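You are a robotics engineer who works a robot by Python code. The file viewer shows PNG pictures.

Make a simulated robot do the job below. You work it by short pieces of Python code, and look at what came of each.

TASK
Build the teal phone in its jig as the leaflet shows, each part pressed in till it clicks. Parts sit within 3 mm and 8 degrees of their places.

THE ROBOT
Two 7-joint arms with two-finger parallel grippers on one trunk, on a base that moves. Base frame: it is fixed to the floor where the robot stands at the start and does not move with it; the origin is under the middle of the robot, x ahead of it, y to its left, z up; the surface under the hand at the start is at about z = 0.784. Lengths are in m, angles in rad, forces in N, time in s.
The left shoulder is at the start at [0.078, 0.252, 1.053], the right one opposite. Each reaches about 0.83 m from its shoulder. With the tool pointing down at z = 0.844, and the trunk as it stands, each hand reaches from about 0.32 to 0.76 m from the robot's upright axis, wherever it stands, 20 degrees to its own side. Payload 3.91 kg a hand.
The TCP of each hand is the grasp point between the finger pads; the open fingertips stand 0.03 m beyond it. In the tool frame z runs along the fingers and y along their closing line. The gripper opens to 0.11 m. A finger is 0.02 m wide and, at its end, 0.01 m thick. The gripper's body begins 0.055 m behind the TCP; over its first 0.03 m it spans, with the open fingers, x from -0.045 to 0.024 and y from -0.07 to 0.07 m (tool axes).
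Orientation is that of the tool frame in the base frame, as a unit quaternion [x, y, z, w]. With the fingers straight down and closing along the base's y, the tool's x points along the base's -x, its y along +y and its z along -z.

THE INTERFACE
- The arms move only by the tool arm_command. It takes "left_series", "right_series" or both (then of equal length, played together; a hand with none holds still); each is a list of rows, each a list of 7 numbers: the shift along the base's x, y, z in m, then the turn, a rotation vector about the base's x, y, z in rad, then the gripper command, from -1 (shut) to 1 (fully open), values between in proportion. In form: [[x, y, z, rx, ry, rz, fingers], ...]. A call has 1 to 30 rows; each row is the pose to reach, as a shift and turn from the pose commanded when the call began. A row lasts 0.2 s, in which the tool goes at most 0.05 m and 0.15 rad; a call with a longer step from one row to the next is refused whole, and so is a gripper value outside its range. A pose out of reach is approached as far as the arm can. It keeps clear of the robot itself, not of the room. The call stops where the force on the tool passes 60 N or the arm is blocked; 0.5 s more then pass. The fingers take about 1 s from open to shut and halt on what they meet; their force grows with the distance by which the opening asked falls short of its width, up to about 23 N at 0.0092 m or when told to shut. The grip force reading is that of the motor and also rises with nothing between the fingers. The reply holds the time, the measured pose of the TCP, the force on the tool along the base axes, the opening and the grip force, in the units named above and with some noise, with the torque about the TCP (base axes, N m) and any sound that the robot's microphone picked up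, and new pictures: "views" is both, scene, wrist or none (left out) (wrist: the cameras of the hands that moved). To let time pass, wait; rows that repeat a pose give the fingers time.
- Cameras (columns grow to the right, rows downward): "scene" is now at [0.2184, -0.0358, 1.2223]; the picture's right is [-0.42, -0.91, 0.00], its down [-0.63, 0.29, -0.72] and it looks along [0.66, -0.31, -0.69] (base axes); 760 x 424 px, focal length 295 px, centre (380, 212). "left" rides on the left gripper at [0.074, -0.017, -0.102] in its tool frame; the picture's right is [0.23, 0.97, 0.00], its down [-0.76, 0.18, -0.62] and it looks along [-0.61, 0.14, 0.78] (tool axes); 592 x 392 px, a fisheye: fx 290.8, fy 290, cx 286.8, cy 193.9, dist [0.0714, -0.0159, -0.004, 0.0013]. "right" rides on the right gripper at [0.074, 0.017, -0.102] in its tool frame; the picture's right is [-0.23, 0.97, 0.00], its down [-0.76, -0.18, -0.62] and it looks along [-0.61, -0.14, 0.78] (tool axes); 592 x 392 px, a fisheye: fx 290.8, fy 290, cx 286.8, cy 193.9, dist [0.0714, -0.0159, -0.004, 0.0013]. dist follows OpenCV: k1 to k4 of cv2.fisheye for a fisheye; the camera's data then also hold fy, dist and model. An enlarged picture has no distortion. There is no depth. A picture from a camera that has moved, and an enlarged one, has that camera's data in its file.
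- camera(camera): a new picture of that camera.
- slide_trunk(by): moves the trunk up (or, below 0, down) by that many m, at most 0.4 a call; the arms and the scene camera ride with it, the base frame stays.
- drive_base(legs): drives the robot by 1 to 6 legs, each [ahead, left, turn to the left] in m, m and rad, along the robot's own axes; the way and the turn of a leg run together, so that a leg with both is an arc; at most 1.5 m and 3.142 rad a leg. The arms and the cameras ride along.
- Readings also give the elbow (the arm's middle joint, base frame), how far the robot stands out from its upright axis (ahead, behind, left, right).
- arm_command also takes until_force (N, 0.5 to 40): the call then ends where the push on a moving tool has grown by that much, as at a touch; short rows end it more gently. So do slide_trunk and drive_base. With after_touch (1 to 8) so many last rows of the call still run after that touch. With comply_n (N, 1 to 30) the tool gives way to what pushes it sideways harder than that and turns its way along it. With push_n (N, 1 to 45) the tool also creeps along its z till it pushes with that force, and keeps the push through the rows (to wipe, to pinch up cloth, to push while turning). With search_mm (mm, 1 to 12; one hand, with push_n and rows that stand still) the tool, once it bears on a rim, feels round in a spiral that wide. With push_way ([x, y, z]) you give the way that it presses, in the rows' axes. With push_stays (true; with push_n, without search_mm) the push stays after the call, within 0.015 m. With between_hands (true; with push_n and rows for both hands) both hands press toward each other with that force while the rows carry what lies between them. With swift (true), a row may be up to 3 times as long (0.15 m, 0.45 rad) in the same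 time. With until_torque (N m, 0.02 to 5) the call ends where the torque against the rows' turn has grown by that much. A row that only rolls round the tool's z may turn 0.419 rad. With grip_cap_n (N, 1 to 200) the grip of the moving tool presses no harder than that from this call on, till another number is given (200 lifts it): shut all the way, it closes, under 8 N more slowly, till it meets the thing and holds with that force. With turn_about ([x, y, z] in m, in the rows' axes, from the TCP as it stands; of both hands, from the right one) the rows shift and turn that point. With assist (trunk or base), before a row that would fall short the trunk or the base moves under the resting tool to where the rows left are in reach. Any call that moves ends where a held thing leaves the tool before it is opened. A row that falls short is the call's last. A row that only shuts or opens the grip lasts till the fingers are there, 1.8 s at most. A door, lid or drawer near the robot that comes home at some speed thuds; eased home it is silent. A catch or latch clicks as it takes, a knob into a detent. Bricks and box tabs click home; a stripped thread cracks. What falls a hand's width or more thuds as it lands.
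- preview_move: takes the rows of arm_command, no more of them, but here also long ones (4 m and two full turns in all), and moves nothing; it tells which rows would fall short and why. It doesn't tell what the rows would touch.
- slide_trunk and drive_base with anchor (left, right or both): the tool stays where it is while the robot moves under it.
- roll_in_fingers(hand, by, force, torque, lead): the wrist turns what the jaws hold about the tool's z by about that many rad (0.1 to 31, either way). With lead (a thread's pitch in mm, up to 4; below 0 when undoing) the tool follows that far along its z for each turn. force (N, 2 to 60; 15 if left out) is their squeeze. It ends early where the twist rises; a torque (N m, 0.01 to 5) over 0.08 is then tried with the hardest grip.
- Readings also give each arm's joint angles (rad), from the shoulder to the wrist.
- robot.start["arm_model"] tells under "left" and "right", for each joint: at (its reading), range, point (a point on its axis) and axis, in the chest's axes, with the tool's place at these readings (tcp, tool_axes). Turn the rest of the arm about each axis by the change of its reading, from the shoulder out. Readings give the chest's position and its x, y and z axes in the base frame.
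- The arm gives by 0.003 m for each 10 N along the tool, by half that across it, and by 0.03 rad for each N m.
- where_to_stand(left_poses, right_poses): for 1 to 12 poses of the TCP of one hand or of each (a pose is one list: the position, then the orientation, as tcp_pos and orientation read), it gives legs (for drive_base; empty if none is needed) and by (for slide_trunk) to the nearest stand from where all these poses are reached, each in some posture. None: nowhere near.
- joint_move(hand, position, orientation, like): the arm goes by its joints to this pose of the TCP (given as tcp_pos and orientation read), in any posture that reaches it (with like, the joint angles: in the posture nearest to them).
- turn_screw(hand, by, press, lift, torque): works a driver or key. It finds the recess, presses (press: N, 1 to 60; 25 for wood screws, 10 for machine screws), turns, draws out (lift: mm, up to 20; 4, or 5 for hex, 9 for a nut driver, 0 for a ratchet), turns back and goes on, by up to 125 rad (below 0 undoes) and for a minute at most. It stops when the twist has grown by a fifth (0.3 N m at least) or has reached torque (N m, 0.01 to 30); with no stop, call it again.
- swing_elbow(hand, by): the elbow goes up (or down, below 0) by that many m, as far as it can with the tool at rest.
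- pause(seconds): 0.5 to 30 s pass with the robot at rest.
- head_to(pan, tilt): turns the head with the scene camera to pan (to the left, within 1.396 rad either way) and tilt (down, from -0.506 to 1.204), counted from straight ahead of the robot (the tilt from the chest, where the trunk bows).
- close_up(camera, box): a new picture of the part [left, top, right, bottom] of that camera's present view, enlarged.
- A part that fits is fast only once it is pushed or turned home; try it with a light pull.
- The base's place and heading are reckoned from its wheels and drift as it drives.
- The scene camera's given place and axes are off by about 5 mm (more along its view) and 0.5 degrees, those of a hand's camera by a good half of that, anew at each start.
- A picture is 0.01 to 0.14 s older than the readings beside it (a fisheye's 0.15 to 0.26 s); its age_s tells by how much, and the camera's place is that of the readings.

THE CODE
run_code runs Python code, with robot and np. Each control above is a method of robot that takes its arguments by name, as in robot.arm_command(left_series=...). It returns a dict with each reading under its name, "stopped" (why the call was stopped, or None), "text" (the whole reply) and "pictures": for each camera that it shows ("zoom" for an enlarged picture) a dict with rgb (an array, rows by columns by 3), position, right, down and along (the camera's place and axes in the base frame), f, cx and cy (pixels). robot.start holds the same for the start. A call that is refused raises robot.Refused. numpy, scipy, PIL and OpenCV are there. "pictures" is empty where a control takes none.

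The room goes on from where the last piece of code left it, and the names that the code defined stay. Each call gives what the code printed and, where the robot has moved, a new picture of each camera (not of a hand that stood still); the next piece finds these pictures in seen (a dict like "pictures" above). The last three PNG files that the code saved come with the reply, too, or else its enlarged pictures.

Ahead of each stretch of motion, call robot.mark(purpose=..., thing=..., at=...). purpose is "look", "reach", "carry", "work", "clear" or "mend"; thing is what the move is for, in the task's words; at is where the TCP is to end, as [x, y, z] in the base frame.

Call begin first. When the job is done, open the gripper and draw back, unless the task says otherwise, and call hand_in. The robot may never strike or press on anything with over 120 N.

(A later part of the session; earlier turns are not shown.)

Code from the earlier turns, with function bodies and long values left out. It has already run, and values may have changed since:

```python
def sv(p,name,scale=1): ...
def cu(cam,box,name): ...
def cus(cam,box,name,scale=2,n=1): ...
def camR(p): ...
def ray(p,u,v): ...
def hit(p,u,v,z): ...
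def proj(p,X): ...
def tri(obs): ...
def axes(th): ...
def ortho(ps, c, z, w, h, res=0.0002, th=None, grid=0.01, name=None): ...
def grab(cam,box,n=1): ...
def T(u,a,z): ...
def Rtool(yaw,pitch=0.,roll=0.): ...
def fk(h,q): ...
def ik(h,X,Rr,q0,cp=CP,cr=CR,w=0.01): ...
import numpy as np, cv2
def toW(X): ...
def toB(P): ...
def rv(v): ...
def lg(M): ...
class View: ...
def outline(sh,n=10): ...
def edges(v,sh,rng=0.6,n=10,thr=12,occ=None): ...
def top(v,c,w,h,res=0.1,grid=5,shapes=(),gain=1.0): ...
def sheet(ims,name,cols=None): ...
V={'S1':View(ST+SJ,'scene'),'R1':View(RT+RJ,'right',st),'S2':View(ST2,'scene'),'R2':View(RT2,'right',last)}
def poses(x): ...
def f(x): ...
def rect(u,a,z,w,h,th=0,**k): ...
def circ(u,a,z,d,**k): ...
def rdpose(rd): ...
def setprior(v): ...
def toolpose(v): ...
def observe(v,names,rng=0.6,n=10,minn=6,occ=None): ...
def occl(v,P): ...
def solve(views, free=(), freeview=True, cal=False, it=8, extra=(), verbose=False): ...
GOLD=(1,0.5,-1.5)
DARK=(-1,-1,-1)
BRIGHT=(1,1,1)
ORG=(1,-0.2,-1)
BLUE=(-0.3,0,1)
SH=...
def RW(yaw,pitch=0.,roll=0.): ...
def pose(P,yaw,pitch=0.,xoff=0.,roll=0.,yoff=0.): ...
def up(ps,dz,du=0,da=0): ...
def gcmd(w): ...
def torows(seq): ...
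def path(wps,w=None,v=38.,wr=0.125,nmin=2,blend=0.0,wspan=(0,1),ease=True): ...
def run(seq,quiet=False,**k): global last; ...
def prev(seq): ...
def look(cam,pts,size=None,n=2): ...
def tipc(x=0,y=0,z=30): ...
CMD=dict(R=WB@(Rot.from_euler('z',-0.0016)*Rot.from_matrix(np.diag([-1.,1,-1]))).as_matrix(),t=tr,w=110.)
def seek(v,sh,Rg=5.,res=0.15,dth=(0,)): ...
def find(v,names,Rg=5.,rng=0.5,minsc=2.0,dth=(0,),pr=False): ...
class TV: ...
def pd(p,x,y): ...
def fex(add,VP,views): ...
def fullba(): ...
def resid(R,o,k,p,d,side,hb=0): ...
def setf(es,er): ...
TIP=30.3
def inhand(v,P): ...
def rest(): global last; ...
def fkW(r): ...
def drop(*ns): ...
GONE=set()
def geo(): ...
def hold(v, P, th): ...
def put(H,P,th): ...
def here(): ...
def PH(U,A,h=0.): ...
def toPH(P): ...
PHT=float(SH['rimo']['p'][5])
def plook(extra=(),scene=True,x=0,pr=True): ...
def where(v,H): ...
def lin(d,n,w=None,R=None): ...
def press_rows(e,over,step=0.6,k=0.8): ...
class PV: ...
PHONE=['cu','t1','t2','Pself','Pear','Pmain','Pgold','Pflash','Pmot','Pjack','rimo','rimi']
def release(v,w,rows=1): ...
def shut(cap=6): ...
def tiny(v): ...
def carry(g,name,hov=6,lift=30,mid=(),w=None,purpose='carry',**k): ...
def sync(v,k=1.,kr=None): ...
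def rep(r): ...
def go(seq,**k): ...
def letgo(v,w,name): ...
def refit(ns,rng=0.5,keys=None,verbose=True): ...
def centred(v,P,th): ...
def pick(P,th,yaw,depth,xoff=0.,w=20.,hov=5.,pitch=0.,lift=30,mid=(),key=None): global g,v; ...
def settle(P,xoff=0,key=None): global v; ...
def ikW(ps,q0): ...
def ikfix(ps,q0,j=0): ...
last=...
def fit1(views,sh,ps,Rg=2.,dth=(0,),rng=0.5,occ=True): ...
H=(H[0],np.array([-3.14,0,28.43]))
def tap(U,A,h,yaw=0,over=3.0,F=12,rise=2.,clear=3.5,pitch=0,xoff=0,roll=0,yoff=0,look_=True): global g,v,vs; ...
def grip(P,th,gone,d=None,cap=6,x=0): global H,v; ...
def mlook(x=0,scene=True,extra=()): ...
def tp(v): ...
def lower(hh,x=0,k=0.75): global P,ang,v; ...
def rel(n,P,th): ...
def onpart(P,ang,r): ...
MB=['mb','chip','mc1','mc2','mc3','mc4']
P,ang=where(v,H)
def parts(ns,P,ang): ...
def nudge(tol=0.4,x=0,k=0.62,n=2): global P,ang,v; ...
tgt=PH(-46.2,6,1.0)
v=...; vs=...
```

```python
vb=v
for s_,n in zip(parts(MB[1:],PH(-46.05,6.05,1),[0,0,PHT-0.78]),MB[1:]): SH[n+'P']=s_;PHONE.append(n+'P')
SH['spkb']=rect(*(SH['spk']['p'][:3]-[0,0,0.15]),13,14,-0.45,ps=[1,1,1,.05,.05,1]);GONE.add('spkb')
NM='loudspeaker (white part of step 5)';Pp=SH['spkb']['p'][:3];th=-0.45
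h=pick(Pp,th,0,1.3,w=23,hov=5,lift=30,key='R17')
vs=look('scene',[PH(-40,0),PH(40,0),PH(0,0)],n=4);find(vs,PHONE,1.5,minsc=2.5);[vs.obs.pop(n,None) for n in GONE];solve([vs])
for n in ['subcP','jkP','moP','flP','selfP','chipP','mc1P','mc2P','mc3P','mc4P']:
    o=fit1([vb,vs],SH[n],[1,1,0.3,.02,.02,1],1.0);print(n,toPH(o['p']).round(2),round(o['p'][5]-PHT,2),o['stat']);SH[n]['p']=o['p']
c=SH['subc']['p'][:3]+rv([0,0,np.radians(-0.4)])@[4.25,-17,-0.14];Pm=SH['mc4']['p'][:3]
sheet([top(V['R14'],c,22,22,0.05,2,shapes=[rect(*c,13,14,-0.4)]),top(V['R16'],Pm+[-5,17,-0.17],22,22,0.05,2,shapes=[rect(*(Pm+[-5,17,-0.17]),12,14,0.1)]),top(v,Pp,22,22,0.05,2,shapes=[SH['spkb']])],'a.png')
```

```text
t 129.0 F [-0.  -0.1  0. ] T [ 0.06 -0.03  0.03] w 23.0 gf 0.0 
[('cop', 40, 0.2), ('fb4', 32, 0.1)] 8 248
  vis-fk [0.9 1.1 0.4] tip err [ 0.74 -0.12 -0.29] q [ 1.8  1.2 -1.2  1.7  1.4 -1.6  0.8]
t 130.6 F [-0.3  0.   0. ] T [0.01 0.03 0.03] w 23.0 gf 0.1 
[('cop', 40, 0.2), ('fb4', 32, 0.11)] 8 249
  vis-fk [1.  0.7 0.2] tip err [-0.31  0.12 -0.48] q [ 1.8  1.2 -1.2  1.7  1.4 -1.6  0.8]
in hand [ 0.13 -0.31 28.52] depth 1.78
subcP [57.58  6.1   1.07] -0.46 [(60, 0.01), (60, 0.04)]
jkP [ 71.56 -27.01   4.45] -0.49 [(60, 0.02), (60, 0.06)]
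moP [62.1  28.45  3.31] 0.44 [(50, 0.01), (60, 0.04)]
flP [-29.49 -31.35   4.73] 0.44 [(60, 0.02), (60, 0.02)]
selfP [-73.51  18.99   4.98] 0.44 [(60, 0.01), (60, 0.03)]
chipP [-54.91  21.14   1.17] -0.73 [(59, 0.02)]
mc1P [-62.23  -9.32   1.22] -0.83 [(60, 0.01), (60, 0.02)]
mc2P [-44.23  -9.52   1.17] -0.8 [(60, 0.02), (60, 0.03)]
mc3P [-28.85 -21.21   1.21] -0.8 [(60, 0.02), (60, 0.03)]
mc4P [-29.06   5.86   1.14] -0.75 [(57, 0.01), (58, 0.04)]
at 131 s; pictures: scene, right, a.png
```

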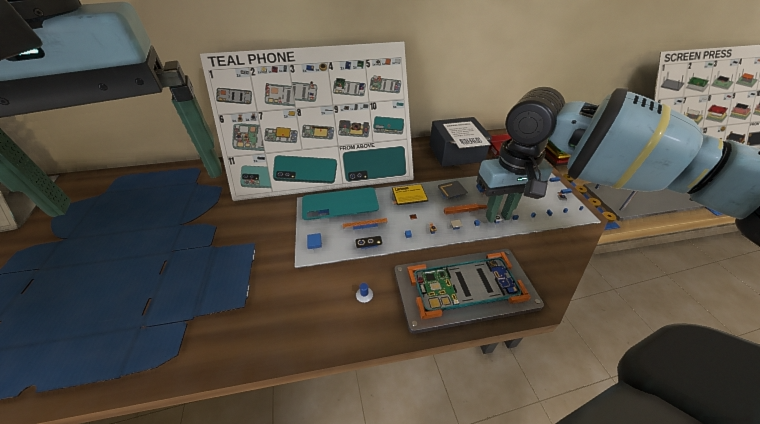

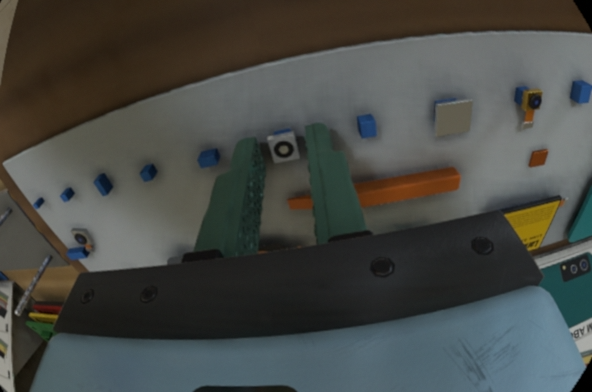

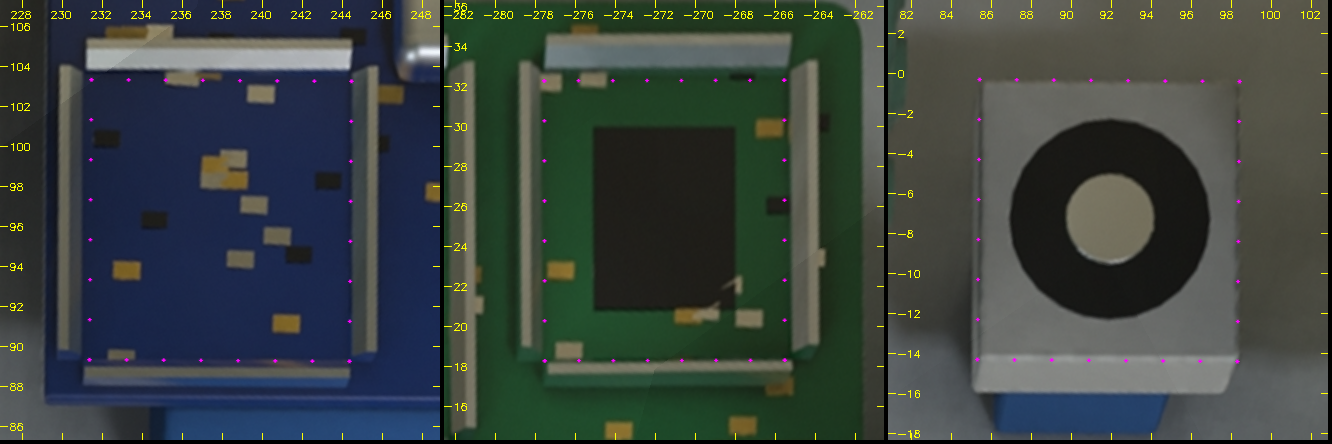

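```python
SH['cop']['hb']=2.3;SH['cop']['ps']=[5,5,5,.3,.3,5];refit(['cop'],0.4)
grip(Pp,th,['spk'])
tgt=PH(61.55,-10.68,4.5);TT=PHT-0.46;g=put(H,tgt,TT);carry(g,NM,7,30)
v,vs=plook();P,ang=where(v,H);print(P-tgt,ang)
def check(sh,views=None,fix=True,Rg=1.5):
    global H,g,P,ang
    o=fit1(views or [v],sh,[3,3,1e-3,.05,.05,3],Rg);d=o['p']-sh['p'];print('slip',d[[0,1,5]].round(2),o['stat'])
    if fix and o['stat']:
        Rt,t=toolpose(v);H=(H[0],H[1]+np.r_[d[:2],0]@Rt);g=put(H,tgt,TT);P,ang=where(v,H)
    return o
o=check(circ(*(P+[0,0,0.15]),SH['spk']['p'][3],g=DARK));lower(2.3);tiny(v)
```

```text
cop [-72.76  37.97 785.69  13.78  11.82  -0.79] [0.02 0.02 0.02]
t 132.3 F [ 0.1 -0.2 -0.5] T [ 0.01 -0.01  0.  ] w 12.7 gf 4.5 
[] 7 211
  vis-fk [1.1 1.1 0.3] tip err [-0.46  0.01 -0.49] q [ 1.8  1.2 -1.2  1.7  1.4 -1.6  0.8]
H [ 0.   -0.   28.51]
t 135.0 F [-0.1  0.1  0.5] T [0.01 0.01 0.  ] w 12.7 gf 3.8 
[('ob-11', 10, 0.18), ('ob1-1', 16, 0.25)] 19 599
  vis-fk [-1.7 -0.4 -0.6] tip err [ 0.63 -0.32 -1.32] q [ 1.7  1.3 -1.2  2.3  1.5 -1.6  1.2]
[ 0.635  -0.3226  5.678 ] [-0.0778  0.2922 -0.9787]
slip [0.03 0.04 0.  ] [(60, 0.01)]
t 136.5 F [-0.2 -0.1  0.3] T [0.01 0.01 0.01] w 12.7 gf 4.5 
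off [-0.27  0.08  2.64] [-0.2  -0.21 -0.55]
at 137 s; pictures: scene, right, a.png
```

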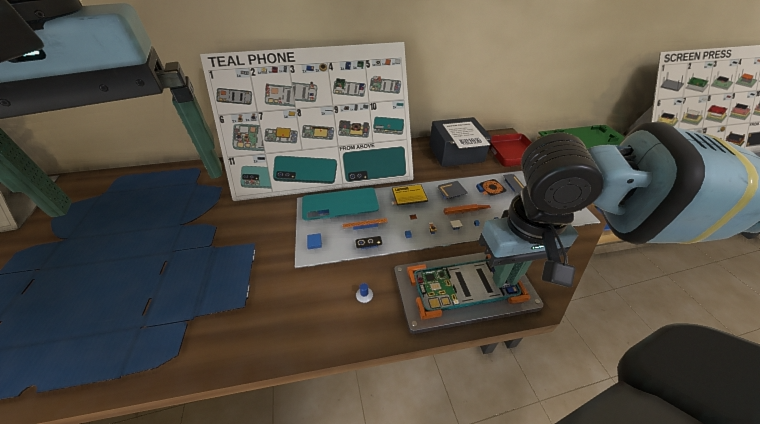

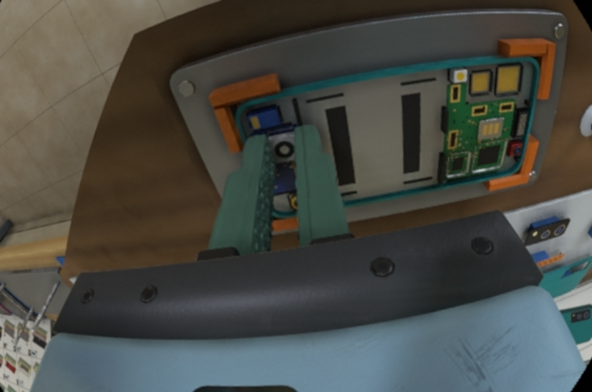

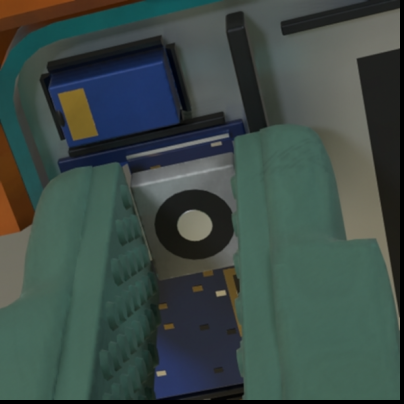

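```python
def lie(sh,views,Rg=2.5):
    o=fit1(views,dict(sh,p=sh['p']+[0,0,1,0,0,0]),[3,3,1e-3,.05,.05,5],Rg);d=o['p']-sh['p'];print('lies',d[[0,1,5]].round(2),o['stat']);return bool(o['stat']) and np.abs(d[:2]).max()<0.8 and abs(d[5])<3
go([(CMD['R'],CMD['t'],19.)]);v,vs=plook(scene=False,pr=False)
SH['spkP']=circ(*(tgt+[0,0,0.15]),SH['spk']['p'][3],g=DARK);GONE.add('spkP');PHONE.append('spkP');tiny(v)
if lie(SH['spkP'],[v]): sync(v,0.5,0.3);tap(47.5,-10.7,4.5,rise=2,clear=3.8,over=3.3)
```

```text
t 137.6 F [-0.2  0.5 -0.3] T [ 0.01 -0.02  0.02] w 18.7 gf 0.0 
lies [-0.12  0.06  0.  ] [(60, 0.01)]
t 140.8 F [ 0.4 -0.1  8.6] T [-0.02 -0.12 -0.01] w 18.8 gf 1.0  heard: snap
t 141.3 F [ 0.1 -0.2  7.7] T [-0.03 -0.12  0.01] w 18.8 gf 0.0 
tip [ 46.78 -10.3    4.66]
at 141 s; pictures: scene, right, a.png
```

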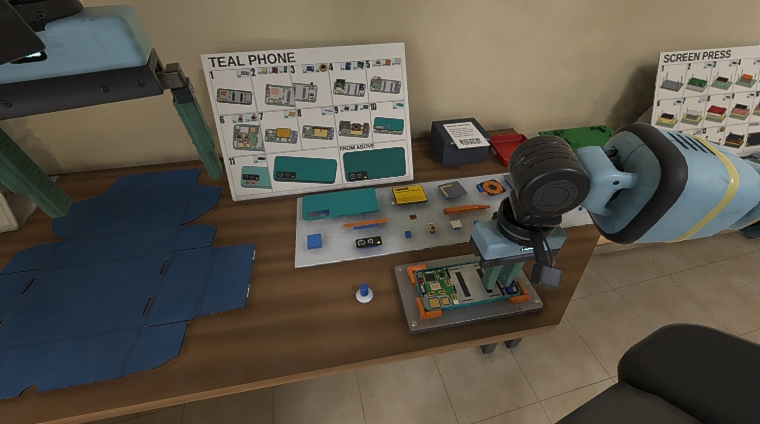

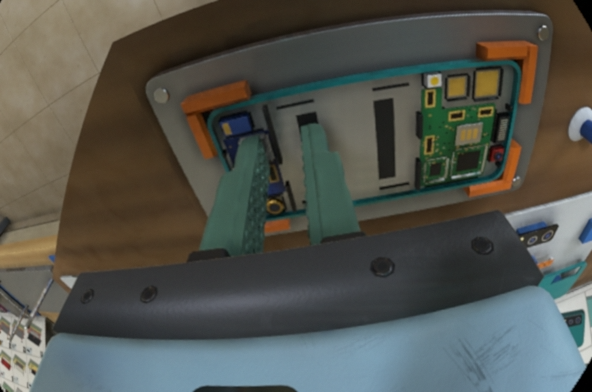

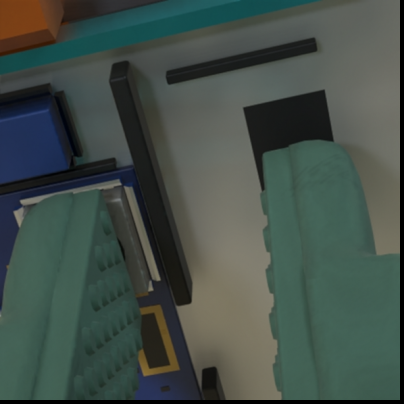

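```python
GONE.discard('spkP');NM='copper shield (orange part of step 5)';Pp=SH['cop']['p'][:3];th=SH['cop']['p'][5]
h=pick(Pp,th,0,1.0,xoff=2.5,w=22,hov=6,lift=35,key='R18')
sheet([top(v,Pp,22,22,0.06,2,shapes=[SH['cop']],gain=1.3)],'a.png')
```

```text
t 144.5 F [0.  0.5 0.5] T [-0.03 -0.01  0.01] w 21.7 gf 0.1 
[('stp', 26, 0.11)] 10 334
  vis-fk [-0.2  0.2 -0.2] tip err [-0.19  0.69  0.49] q [ 1.9  0.7 -1.3  1.4  1.3 -1.7  0.9]
t 146.0 F [-0.1  0.1 -0.2] T [-0.03  0.03 -0.03] w 21.7 gf 0.0 
[] 10 329
  vis-fk [-0.5 -0.1 -0.7] tip err [0.57 0.51 0.19] q [ 1.9  0.7 -1.3  1.4  1.3 -1.7  0.9]
in hand [ 3.02  0.56 29.5 ] depth 0.8
at 146 s; pictures: scene, right, a.png
```

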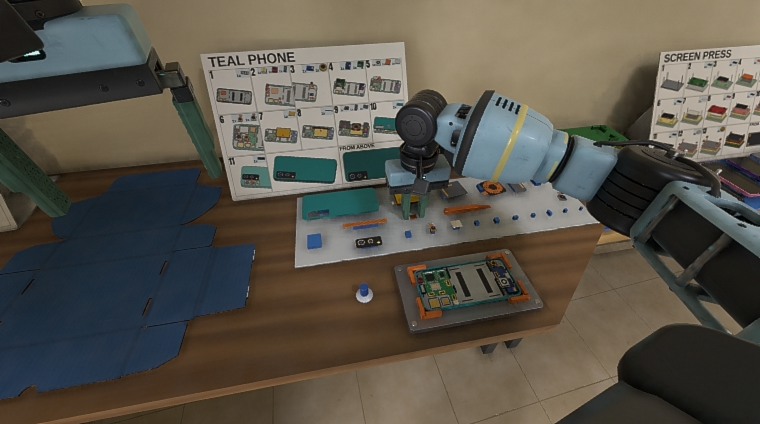

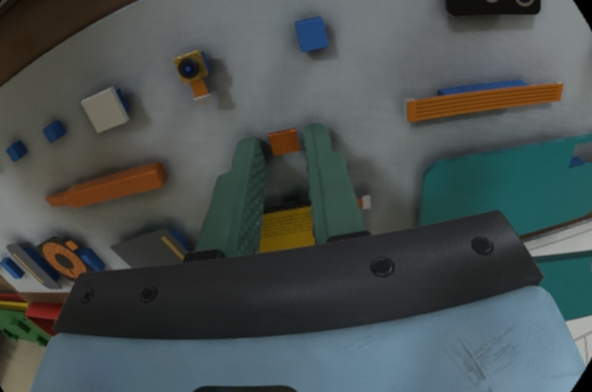

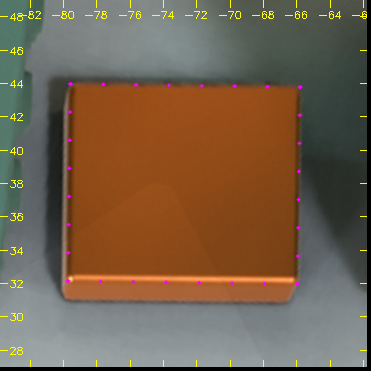

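```python
v.t+=look('right',[[5,-6,795],[-46,3,795],[-108,78,795],[-135,30,795],[-215,30,795]]).t;V['R19']=v
grip(Pp,th,['cop'],[-0.3,0,-0.4],x=2.5)
tgt=PH(-33.73,23.23,3.3);TT=PHT-0.78+90;g=put(H,tgt,TT);carry(g,NM,7,35)
v,vs=plook(x=2.5);P,ang=where(v,H);print(P-tgt,ang)
o=check(rect(*P,13.78,11.82,ang[2],g=ORG,hb=2.3),fix=False)
sheet([top(w,P,26,26,0.07,2,shapes=[rect(*P,13.8,11.8,ang[2])],gain=1.5) for w in (v,vs)],'a.png')
```

```text
t 147.6 F [-0.2 -0.  -0.4] T [-0.04 -0.    0.02] w 13.5 gf 6.4 
[('stp', 25, 0.1)] 9 290
  vis-fk [-1.4 -0.4 -0.4] tip err [-0.23  0.12  0.52] q [ 1.9  0.7 -1.3  1.4  1.3 -1.7  0.9]
H [ 3.13  0.   29.62]
t 152.1 F [ 0.   0.3 -0.4] T [ 0.01 -0.02 -0.01] w 13.5 gf 6.8 
[('ob-1-1', 10, 0.24)] 13 398
  vis-fk [-0.7  0.3 -1.4] tip err [-0.69 -0.88 -0.  ] q [ 1.8  1.  -1.3  2.1  1.4 -1.7 -0.2]
[-0.6846 -0.8727  6.9896] [ 0.0659  0.204  88.9163]
slip [-0.07  0.03 -0.21] [(45, 0.01)]
at 152 s; pictures: scene, right, a.png
```

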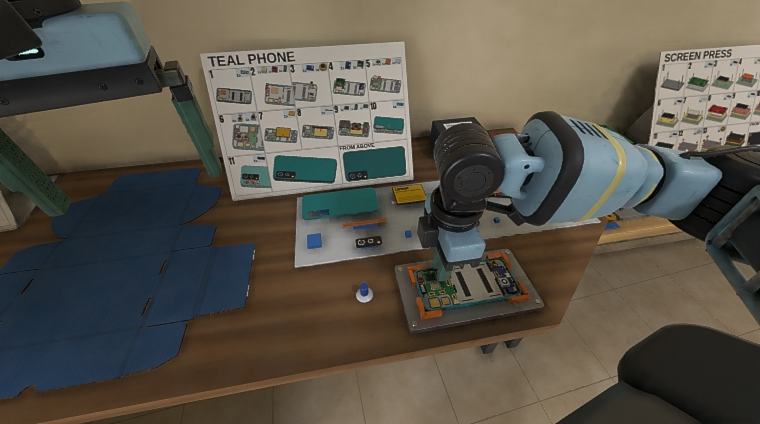

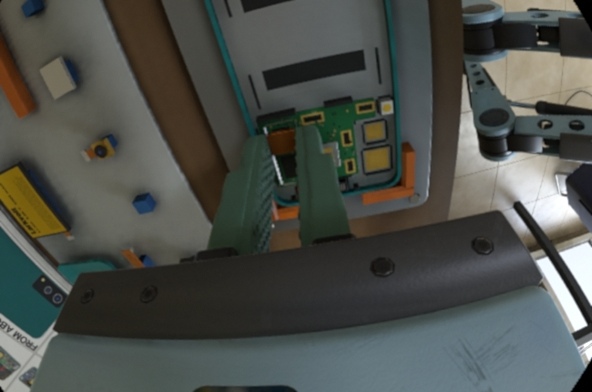

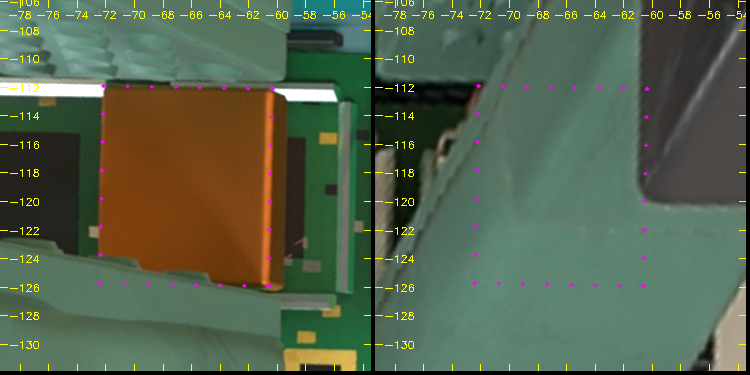

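```python
lower(2.0,2.5);tiny(v)
if nudge(0.45,2.5):
    go([(CMD['R'],CMD['t'],19.)]);v,vs=plook(scene=False,pr=False);tiny(v)
    SH['copP']=rect(*tgt,13.78,11.82,TT,g=ORG,hb=None);GONE.add('copP');PHONE.append('copP')
    if lie(SH['copP'],[v]): sync(v,0.5,0.3);tap(-36,9.1,3.4,yaw=90,rise=2,clear=3.5,over=3.5)
```

```text
t 153.7 F [ 0.1 -0.1  0.1] T [-0.   -0.02  0.01] w 13.5 gf 6.8 
off [-0.52 -0.39  2.1 ] [ 0.2   0.21 89.35]
t 154.7 F [ 0.4 -0.3 -0.3] T [0.03 0.01 0.03] w 13.5 gf 7.2 
off [-0.25  0.33  2.11]
t 155.8 F [-0.6 -0.1 -0.1] T [-0.02  0.   -0.02] w 18.5 gf 0.0 
lies [-0.5   0.19  0.38] [(30, 0.01)]
t 159.2 F [ 1.1 -1.7 10. ] T [ 0.09 -0.02 -0.03] w 18.1 gf 0.1  heard: snap
t 159.7 F [ 0.6 -1.1  8.9] T [ 0.11 -0.07  0.01] w 18.1 gf 0.1 
tip [-36.04   8.93   3.91]
at 160 s; pictures: scene, right, a.png
```

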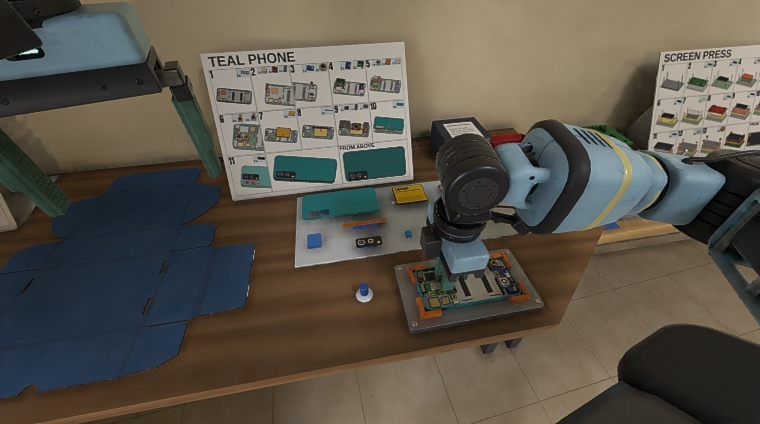

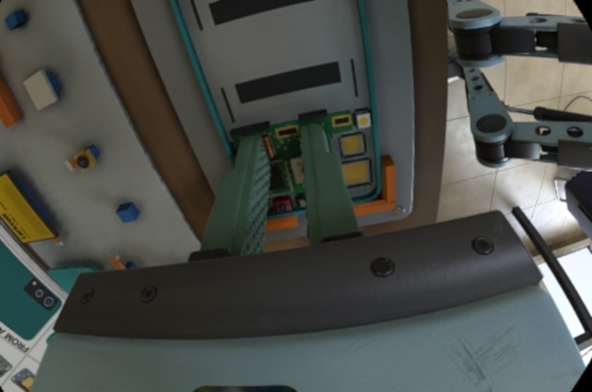

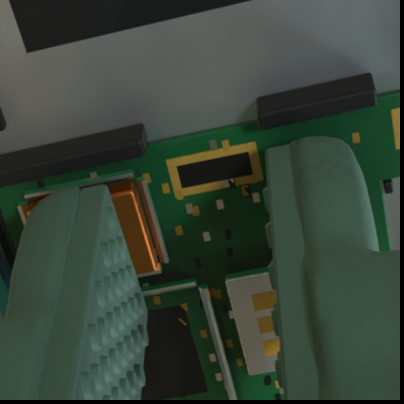

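```python
NM='silver shield (grey part of step 5)'
SH['sil']=rect(3.9,-6.4,794.5,19.8,17.8,-0.45,hb=None,ps=[2,2,0.3,.05,.05,2])
refit(['sil'],1.2,['S1','S2','R1','R2','R8','R19']);refit(['sil'],0.5,['S1','S2','R1','R2','R8','R19']);GONE.add('sil')
Pp=SH['sil']['p'][:3];th=SH['sil']['p'][5]
h=pick(Pp,th,0,1.2,w=29,hov=5,lift=30,key='R20')
c=SH['chip']['p'][:3]+[0,0.3,-0.17]
sheet([top(v,Pp,28,28,0.06,2,shapes=[SH['sil']],gain=1.3),top(V['R16'],c,28,28,0.06,2,shapes=[rect(*c,20,18,0.1)])],'a.png')
```

```text
sil [  3.85  -6.78 794.77  19.82  17.8   -0.5 ] [0.03 0.05 0.05]
sil [  3.84  -6.78 794.79  19.83  17.8   -0.57] [0.03 0.05 0.05]
t 164.2 F [ 0.1  0.2 -0.4] T [-0.01 -0.01  0.  ] w 28.8 gf 0.0 
[] 10 321
  vis-fk [-0.8  0.6  0.2] tip err [-0.29  0.28  0.52] q [ 1.8  1.  -1.2  1.7  1.4 -1.7  1. ]
t 165.8 F [-0.3  0.2 -0.1] T [-0.01  0.03 -0.02] w 28.8 gf 0.1 
[] 10 319
  vis-fk [-0.4 -0.1 -1. ] tip err [-0.08  0.09 -1.07] q [ 1.8  1.  -1.2  1.7  1.4 -1.6  1. ]
in hand [ 0.1  -0.08 28.03] depth 2.27
at 166 s; pictures: scene, right, a.png
```

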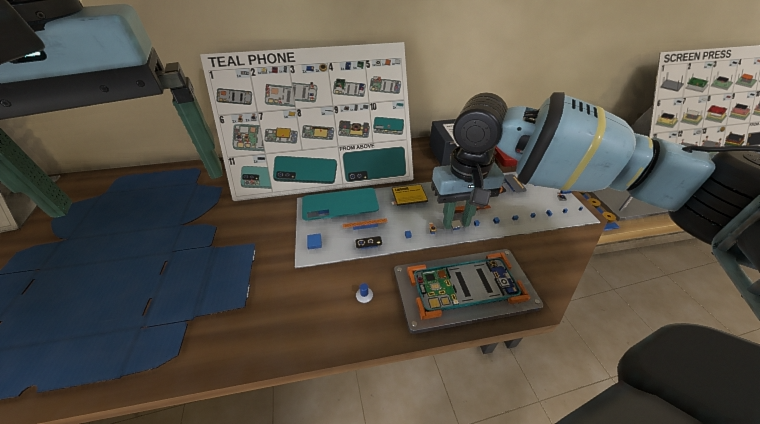

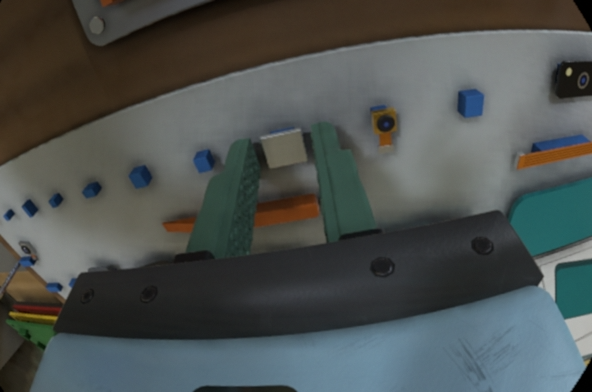

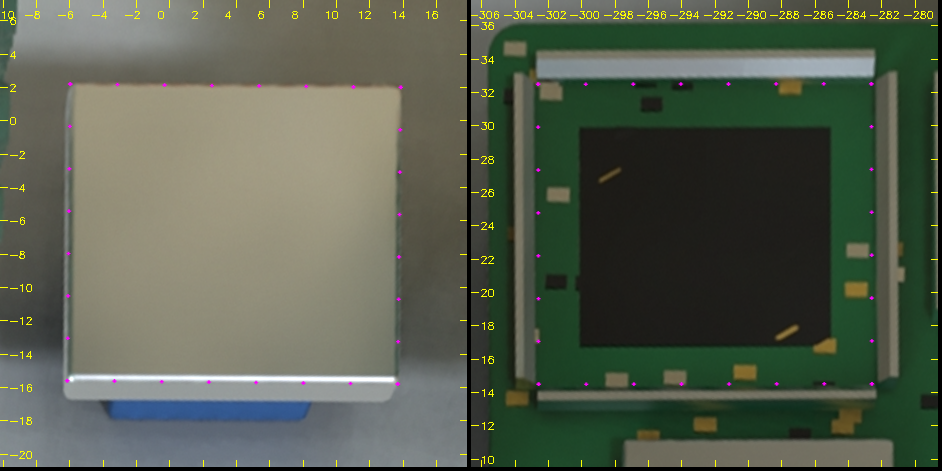

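```python
GONE.discard('copP');V['R21']=v
grip(Pp,th,[],[0,0,0.75])
tgt=PH(-54.86,21.45,3.7);TT=PHT-0.78;g=put(H,tgt,TT);carry(g,NM,8,30);drop('chipP')
v,vs=plook(scene=False);P,ang=where(v,H);print(P-tgt,ang)
o=check(rect(*P,19.83,17.8,ang[2],hb=None,g=BRIGHT),fix=False)
im0=top(v,P,30,30,0.08,2,shapes=[rect(*P,19.8,17.8,ang[2])],gain=1.3)
lower(5.15+(TIP-H[1][2])-3.7);sheet([im0],'a.png')
```

```text
t 167.6 F [-0.1 -0.1  0.2] T [-0.02  0.    0.05] w 19.6 gf 6.4 
[('fb4', 40, 0.12)] 10 324
  vis-fk [-0.7  0.3 -0.5] tip err [ 0.7  -0.05  0.59] q [ 1.8  1.  -1.2  1.7  1.4 -1.6  0.9]
H [ 0.04  0.   29.36]
t 170.3 F [ 0.2  0.1 -0.2] T [ 0.02 -0.    0.02] w 19.6 gf 6.9 
[('ob-1-1', 18, 0.38), ('ob1-1', 10, 0.25), ('oa11', 9, 0.21), ('spkP', 40, 0.18)] 18 628
  vis-fk [-1.4 -0.1  0.3] tip err [-0.79 -0.26 -0.05] q [ 1.8  0.9 -1.3  2.1  1.4 -1.7  1.4]
[-0.7928 -0.2533  7.9497] [-0.1667  0.0519 -1.1413]
slip [ 0.17 -0.25 -0.02] [(28, 0.01)]
t 172.1 F [-0.  -0.1  1.3] T [-0.02 -0.01  0.  ] w 19.6 gf 6.4 
off [ 0.34 -0.11  2.31] [ 0.33 -0.05 -0.72]
at 172 s; pictures: scene, right, a.png
```

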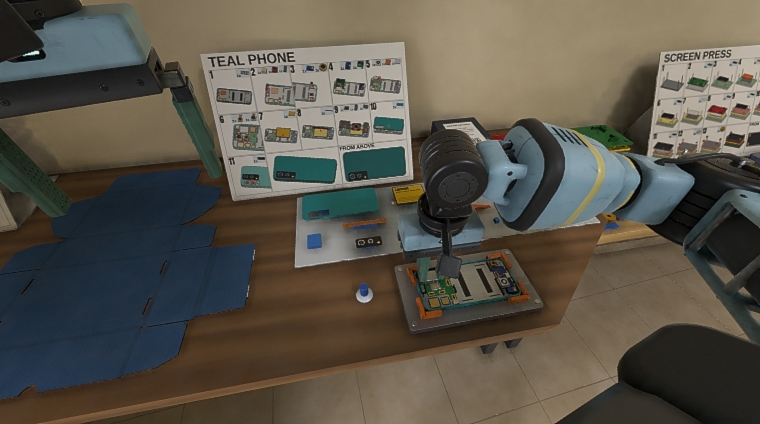

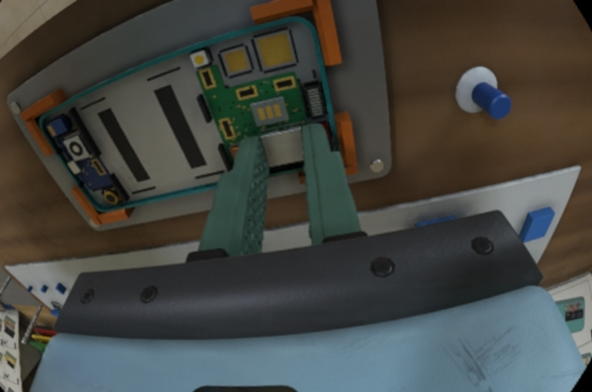

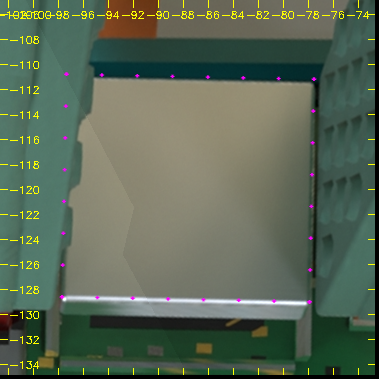

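```python
def tap(U,A,h,yaw=0,over=3.0,F=12,rise=2.,clear=3.5,pitch=0,xoff=0,roll=0,yoff=0,look_=True,w=None):
    global g,v,vs
    g=pose(PH(U,A,h),PHT+yaw,pitch,xoff,roll,yoff)
    robot.mark(purpose='work',thing=NM,at=list(toB(g[1])))
    run(path([up(here(),rise),up(g,clear),up(g,2.2)],v=7,blend=0.25,w=w,wspan=(0.3,1)),quiet=True)
    if 'heard' in last['text']: rep(last)
    go(lin([0,0,-2.2-over],int((2.2+over)/0.7+0.5)),until_force=F)
    if look_: v,vs=plook(scene=False,pr=False);Rt,t=toolpose(v);print('tip',toPH(t+Rt@[xoff,yoff,TIP]).round(2));tiny(v)
go([(CMD['R'],CMD['t'],25.)]);v,vs=plook(scene=False,pr=False);tiny(v)
SH['silP']=rect(*tgt,19.83,17.8,TT,g=(1,0,1),hb=None);GONE.add('silP');PHONE.append('silP')
if lie(SH['silP'],[v],1.2): sync(v,0.5,0.3);tap(-34,21.3,3.8,rise=2,clear=3.8,over=3.5,w=32)
```

```text
t 173.1 F [ 0.7 -0.3  1.2] T [-0.03  0.   -0.02] w 24.1 gf 0.1 
lies [-0.05 -0.11 -0.21] [(30, 0.03)]
t 176.6 F [ 0.6 -0.7  6.6] T [0.03 0.12 0.  ] w 31.3 gf 0.0  heard: snap
t 177.1 F [ 1.7 -0.5  8.4] T [-0.    0.12  0.04] w 31.1 gf 0.0 
tip [-33.93  21.21   4.02]
at 177 s; pictures: scene, right, a.png
```

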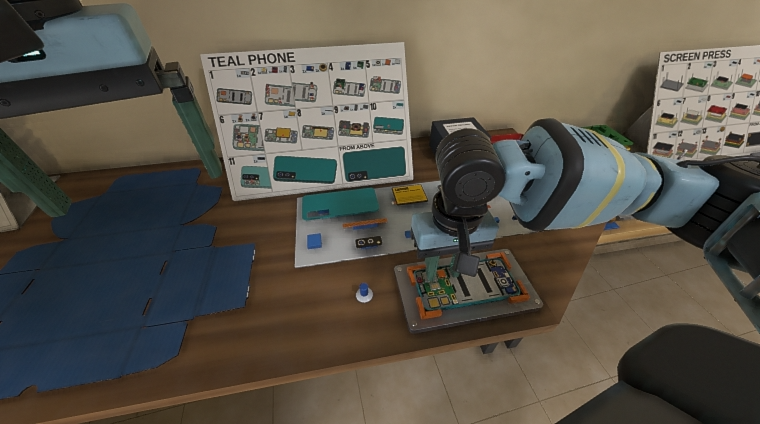

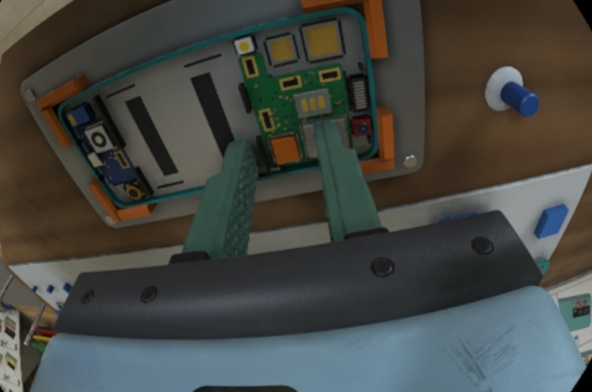

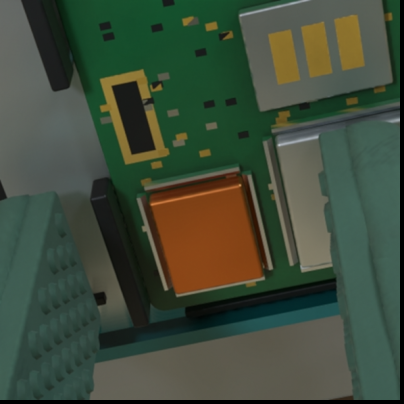

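```python
NM='gold rear camera (step 6)'
refit(['goldd'],0.4,['R20','R21'])
SH['gold']=rect(*SH['goldd']['p'][:2],796.3,10.8,10.8,-0.45,g=GOLD,hb=4.2,s='RLB',ps=[1,1,1,.2,.2,2])
SH['main']=rect(*SH['maind']['p'][:2],787.7,14.8,14.8,-13,hb=4.2,s='RLB',ps=[1,1,1,.2,.2,3])
for rg in (0.8,0.4): refit(['gold','main'],rg)
GONE.add('main')
Pp=np.r_[SH['goldd']['p'][:2],SH['gold']['p'][2]];th=SH['gold']['p'][5]
h=pick(Pp,th,0,1.8,xoff=8.0,w=20,hov=5,lift=30,key='R22')
Pm=SH['main']['p'][:3]
sheet([top(v,Pp+[0,6,0],24,34,0.08,5,shapes=[SH['gold']],gain=1.3),top(V['R14'],Pm+[3,6,0],34,34,0.08,5,shapes=[SH['main']],gain=1.3),top(V['R7'],Pm+[3,6,0],34,34,0.08,5,shapes=[SH['main']],gain=1.3)],'a.png')
```

```text
goldd [-46.18 -11.39 798.27   2.25   0.     0.  ] [0.01 0.01 0.01]
gold [-46.18 -11.37 796.33  10.82  10.8   -0.43] [0.01 0.1  0.02]
main [269.91  32.82 787.32  14.85  14.8  -13.13] [0.03 0.1  0.02]
gold [-46.18 -11.37 796.32  10.82  10.8   -0.47] [0.01 0.1  0.01]
main [269.91  32.83 787.31  14.85  14.8  -13.07] [0.03 0.1  0.02]
t 179.6 F [0.3 0.1 0. ] T [-0.02 -0.01 -0.01] w 19.0 gf 0.1 
[] 11 355
  vis-fk [-0.6  0.6 -0.5] tip err [-0.05  0.28  0.39] q [ 1.8  0.9 -1.3  1.7  1.4 -1.7  1. ]
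t 181.4 F [ 0.2 -0.1  0.2] T [-0.01  0.04  0.  ] w 19.0 gf 0.1 
[('ob-11', 7, 0.12)] 12 355
  vis-fk [-0.2  0.1 -1. ] tip err [ 0.25  0.29 -0.61] q [ 1.8  0.9 -1.3  1.7  1.4 -1.7  1. ]
in hand [ 8.28  0.24 27.86] depth 2.44
at 181 s; pictures: scene, right, a.png
```

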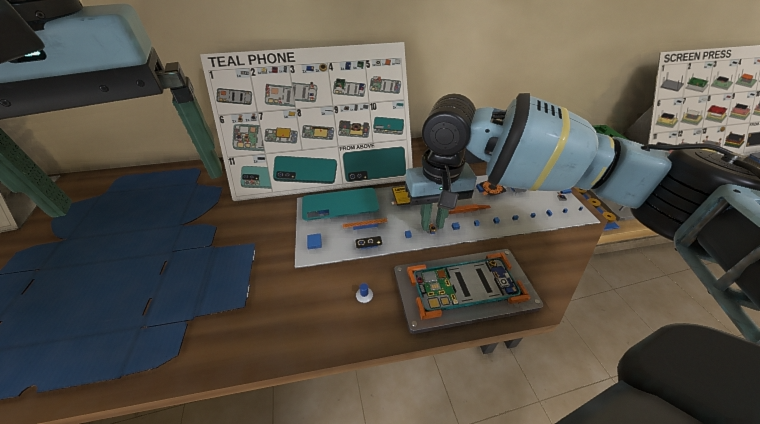

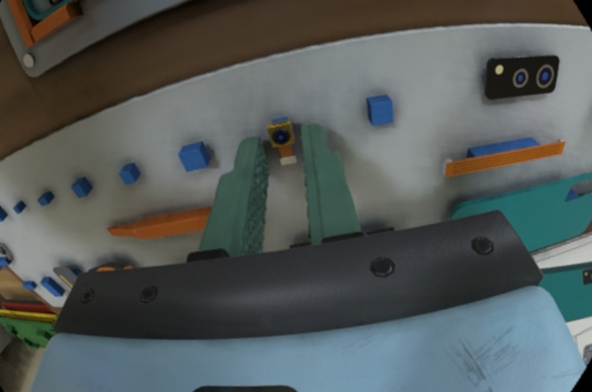

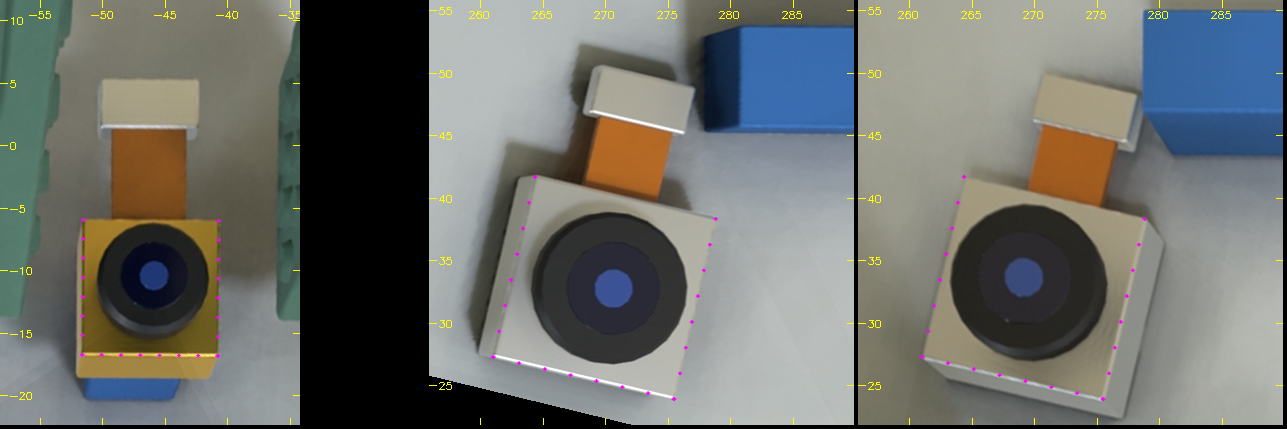

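```python
grip(Pp,th,['gold','goldd'],[0,0,0.45],x=8)
tgt=PH(-44.05,-25,4.25);TT=PHT;g=put(H,tgt,TT);carry(g,NM,7,30)
v,vs=plook(x=8,scene=False);P,ang=where(v,H);print(P-tgt,ang)
o=check(circ(*(P+[0,0,1.95]),2.25,g=BLUE));o=check(rect(*P,10.82,10.8,ang[2],g=GOLD,hb=4.2,s='RLB'),fix=False)
im0=top(v,P+[0,5,0],30,32,0.08,2,shapes=[rect(*P,10.8,10.8,ang[2])],gain=1.3)
drop('Pgold','mc2P');lower(2.5,8);sheet([im0],'a.png')
```

```text
t 182.9 F [-0.3 -0.1 -0. ] T [-0.   -0.02  0.  ] w 10.2 gf 11.3 
[('ob-11', 7, 0.13)] 10 293
  vis-fk [-0.1  0.  -0.9] tip err [ 0.08 -0.05 -0.48] q [ 1.8  0.9 -1.3  1.7  1.4 -1.7  1. ]
H [ 8.24  0.   27.83]
t 185.5 F [-0.3  0.2 -0.3] T [0.01 0.02 0.01] w 10.2 gf 11.6 
[('rimo', 51, 0.17), ('ob1-1', 14, 0.21), ('ob11', 9, 0.3), ('spkP', 40, 0.15), ('copP', 10, 0.3)] 16 463
  vis-fk [-0.4 -0.2 -1. ] tip err [-0.1  -1.03  0.72] q [ 1.8  1.  -1.3  2.3  1.4 -1.7  1.5]
[-0.1172 -1.0402  7.6968] [ 0.1454  0.2615 -0.5917]
slip [-0.01  0.05  0.  ] [(60, 0.01)]
slip [-0.01  0.02 -0.12] [(23, 0.05)]
t 187.2 F [ 0.  -0.1 -0.1] T [0.01 0.01 0.01] w 10.2 gf 11.7 
off [-0.01  0.16  2.86] [ 0.06 -0.07  0.17]
at 187 s; pictures: scene, right, a.png
```

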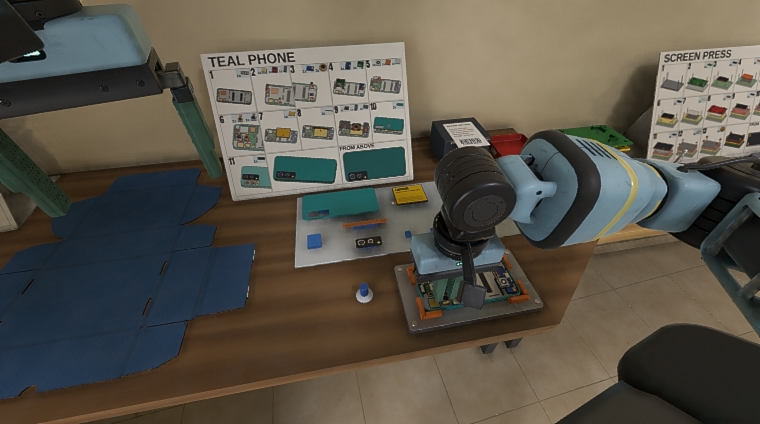

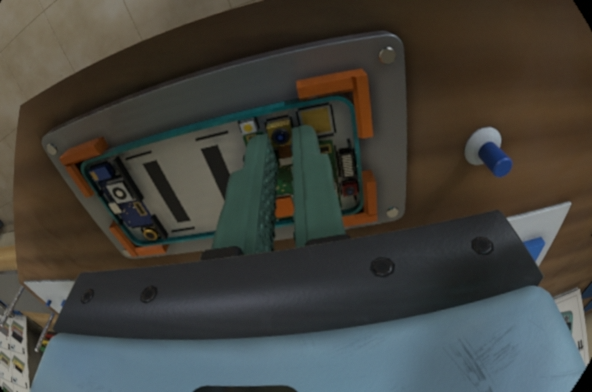

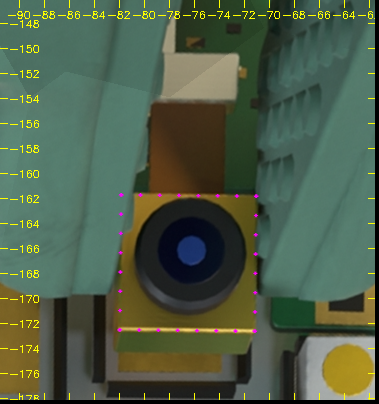

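```python
drop('copP')
sync(v);robot.mark(purpose='work',thing=NM,at=list(toB(g[1])))
go(press_rows(P-tgt,3.3,k=0.5),until_force=14);v,vs=plook(x=8,pr=False);P,ang=where(v,H);print(P-tgt,ang)
o=check(circ(*(tgt+[0,0,1.95]),2.25,g=BLUE),fix=False);tiny(v)
```

```text
t 190.1 F [ 1.3 -0.3  7.7] T [-0.04 -0.01 -0.02] w 10.2 gf 11.4 
[ 0.0056  0.0804 -0.236 ] [-0.0098  0.0042 -0.2722]
slip [ 0.   -0.11  0.  ] [(60, 0.01)]
at 190 s; pictures: scene, right, a.png
```

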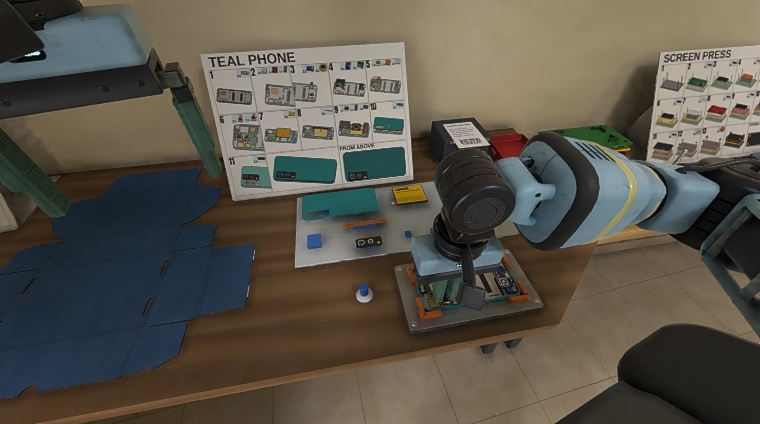

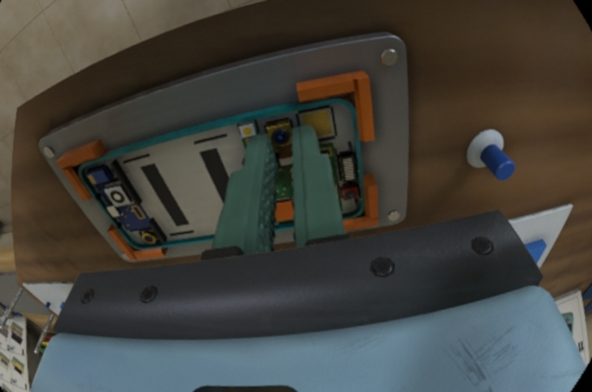

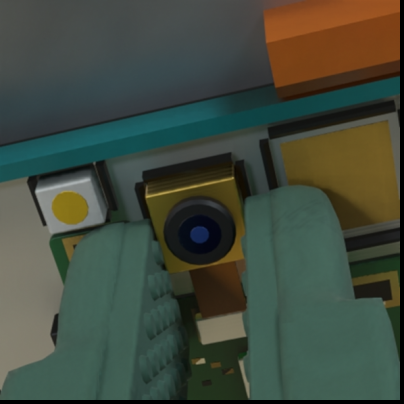

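```python
run(release(v,16.));tap(-31.5,-23,6.2,rise=8.5,clear=4,over=3.5)
```

```text
t 190.8 F [1.3 0.6 3.7] T [-0.04 -0.01  0.02] w 15.8 gf 0.0  heard: snap
t 194.8 F [ 1.  -0.4  7.1] T [-0.01  0.01  0.  ] w 15.8 gf 0.1 
tip [-31.93 -22.53   5.82]
at 195 s; pictures: scene, right, a.png
```

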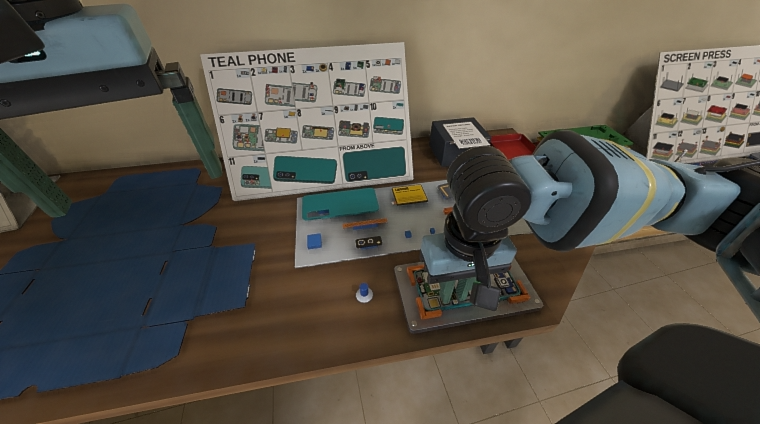

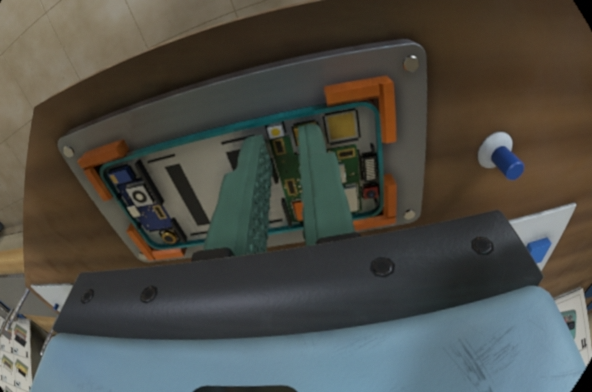

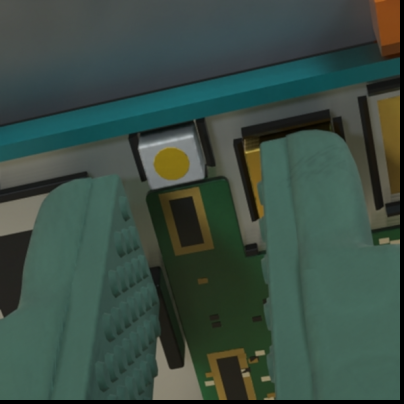

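```python
SH['goldP']=circ(*PH(-44.05,-25.05,6.2),2.25,g=BLUE);PHONE.append('goldP');GONE.add('goldP')
NM='grey rear camera (step 6)'
SH['bar2']=rect(288.5,46,792,18,7,-0.45,g=(-1,-0.5,0.2),hb=8.3,ps=[3,3,1,3,3,1]);SH['fb5']=rect(285,-9,792,4.4,4,-0.45,g=(-1,-0.5,0.2),hb=8.3,ps=[1,1,1,1,1,1]);SH['fb6']=rect(248,-8.4,792,5,5,-0.45,g=(-1,-0.5,0.2),hb=8.3,ps=[1,1,1,1,1,1])
for rg in (1.0,0.5): refit(['fb5'],rg,['R7','R11','R17'],rg<1);refit(['fb6'],rg,['R11','R17'],rg<1)
del SH['bar2']
Pp=np.r_[SH['maind']['p'][:2],SH['main']['p'][2]];th=SH['main']['p'][5]
h=pick(Pp,th,0,1.2,xoff=-2,w=24,hov=9,lift=30,key='R23')
```

```text
fb5 [284.49  -8.87 792.14   5.48   4.48  -0.5 ] [0.23 0.09 0.16]
fb6 [247.65  -8.55 792.06   6.42   5.94  -0.31] [0.09 0.05 0.09]
t 198.8 F [-0.1 -0.1 -0. ] T [-0.01 -0.02  0.01] w 24.2 gf 0.0 
[] 5 149
  vis-fk [-0.2  0.8  1.2] tip err [ 0.56  0.01 -0.47] q [ 1.8  1.3 -1.2  1.2  1.5 -1.6  0.4]
t 200.5 F [ 0.3 -0.  -0. ] T [-0.01 -0.04 -0.02] w 24.2 gf 0.0 
[] 5 150
  vis-fk [-0.6  0.6  0.4] tip err [-0.27  0.27 -0.33] q [ 1.8  1.3 -1.2  1.2  1.5 -1.6  0.4]
in hand [-1.8  -0.32 28.77] depth 1.53
at 201 s; pictures: scene, right, a.png
```

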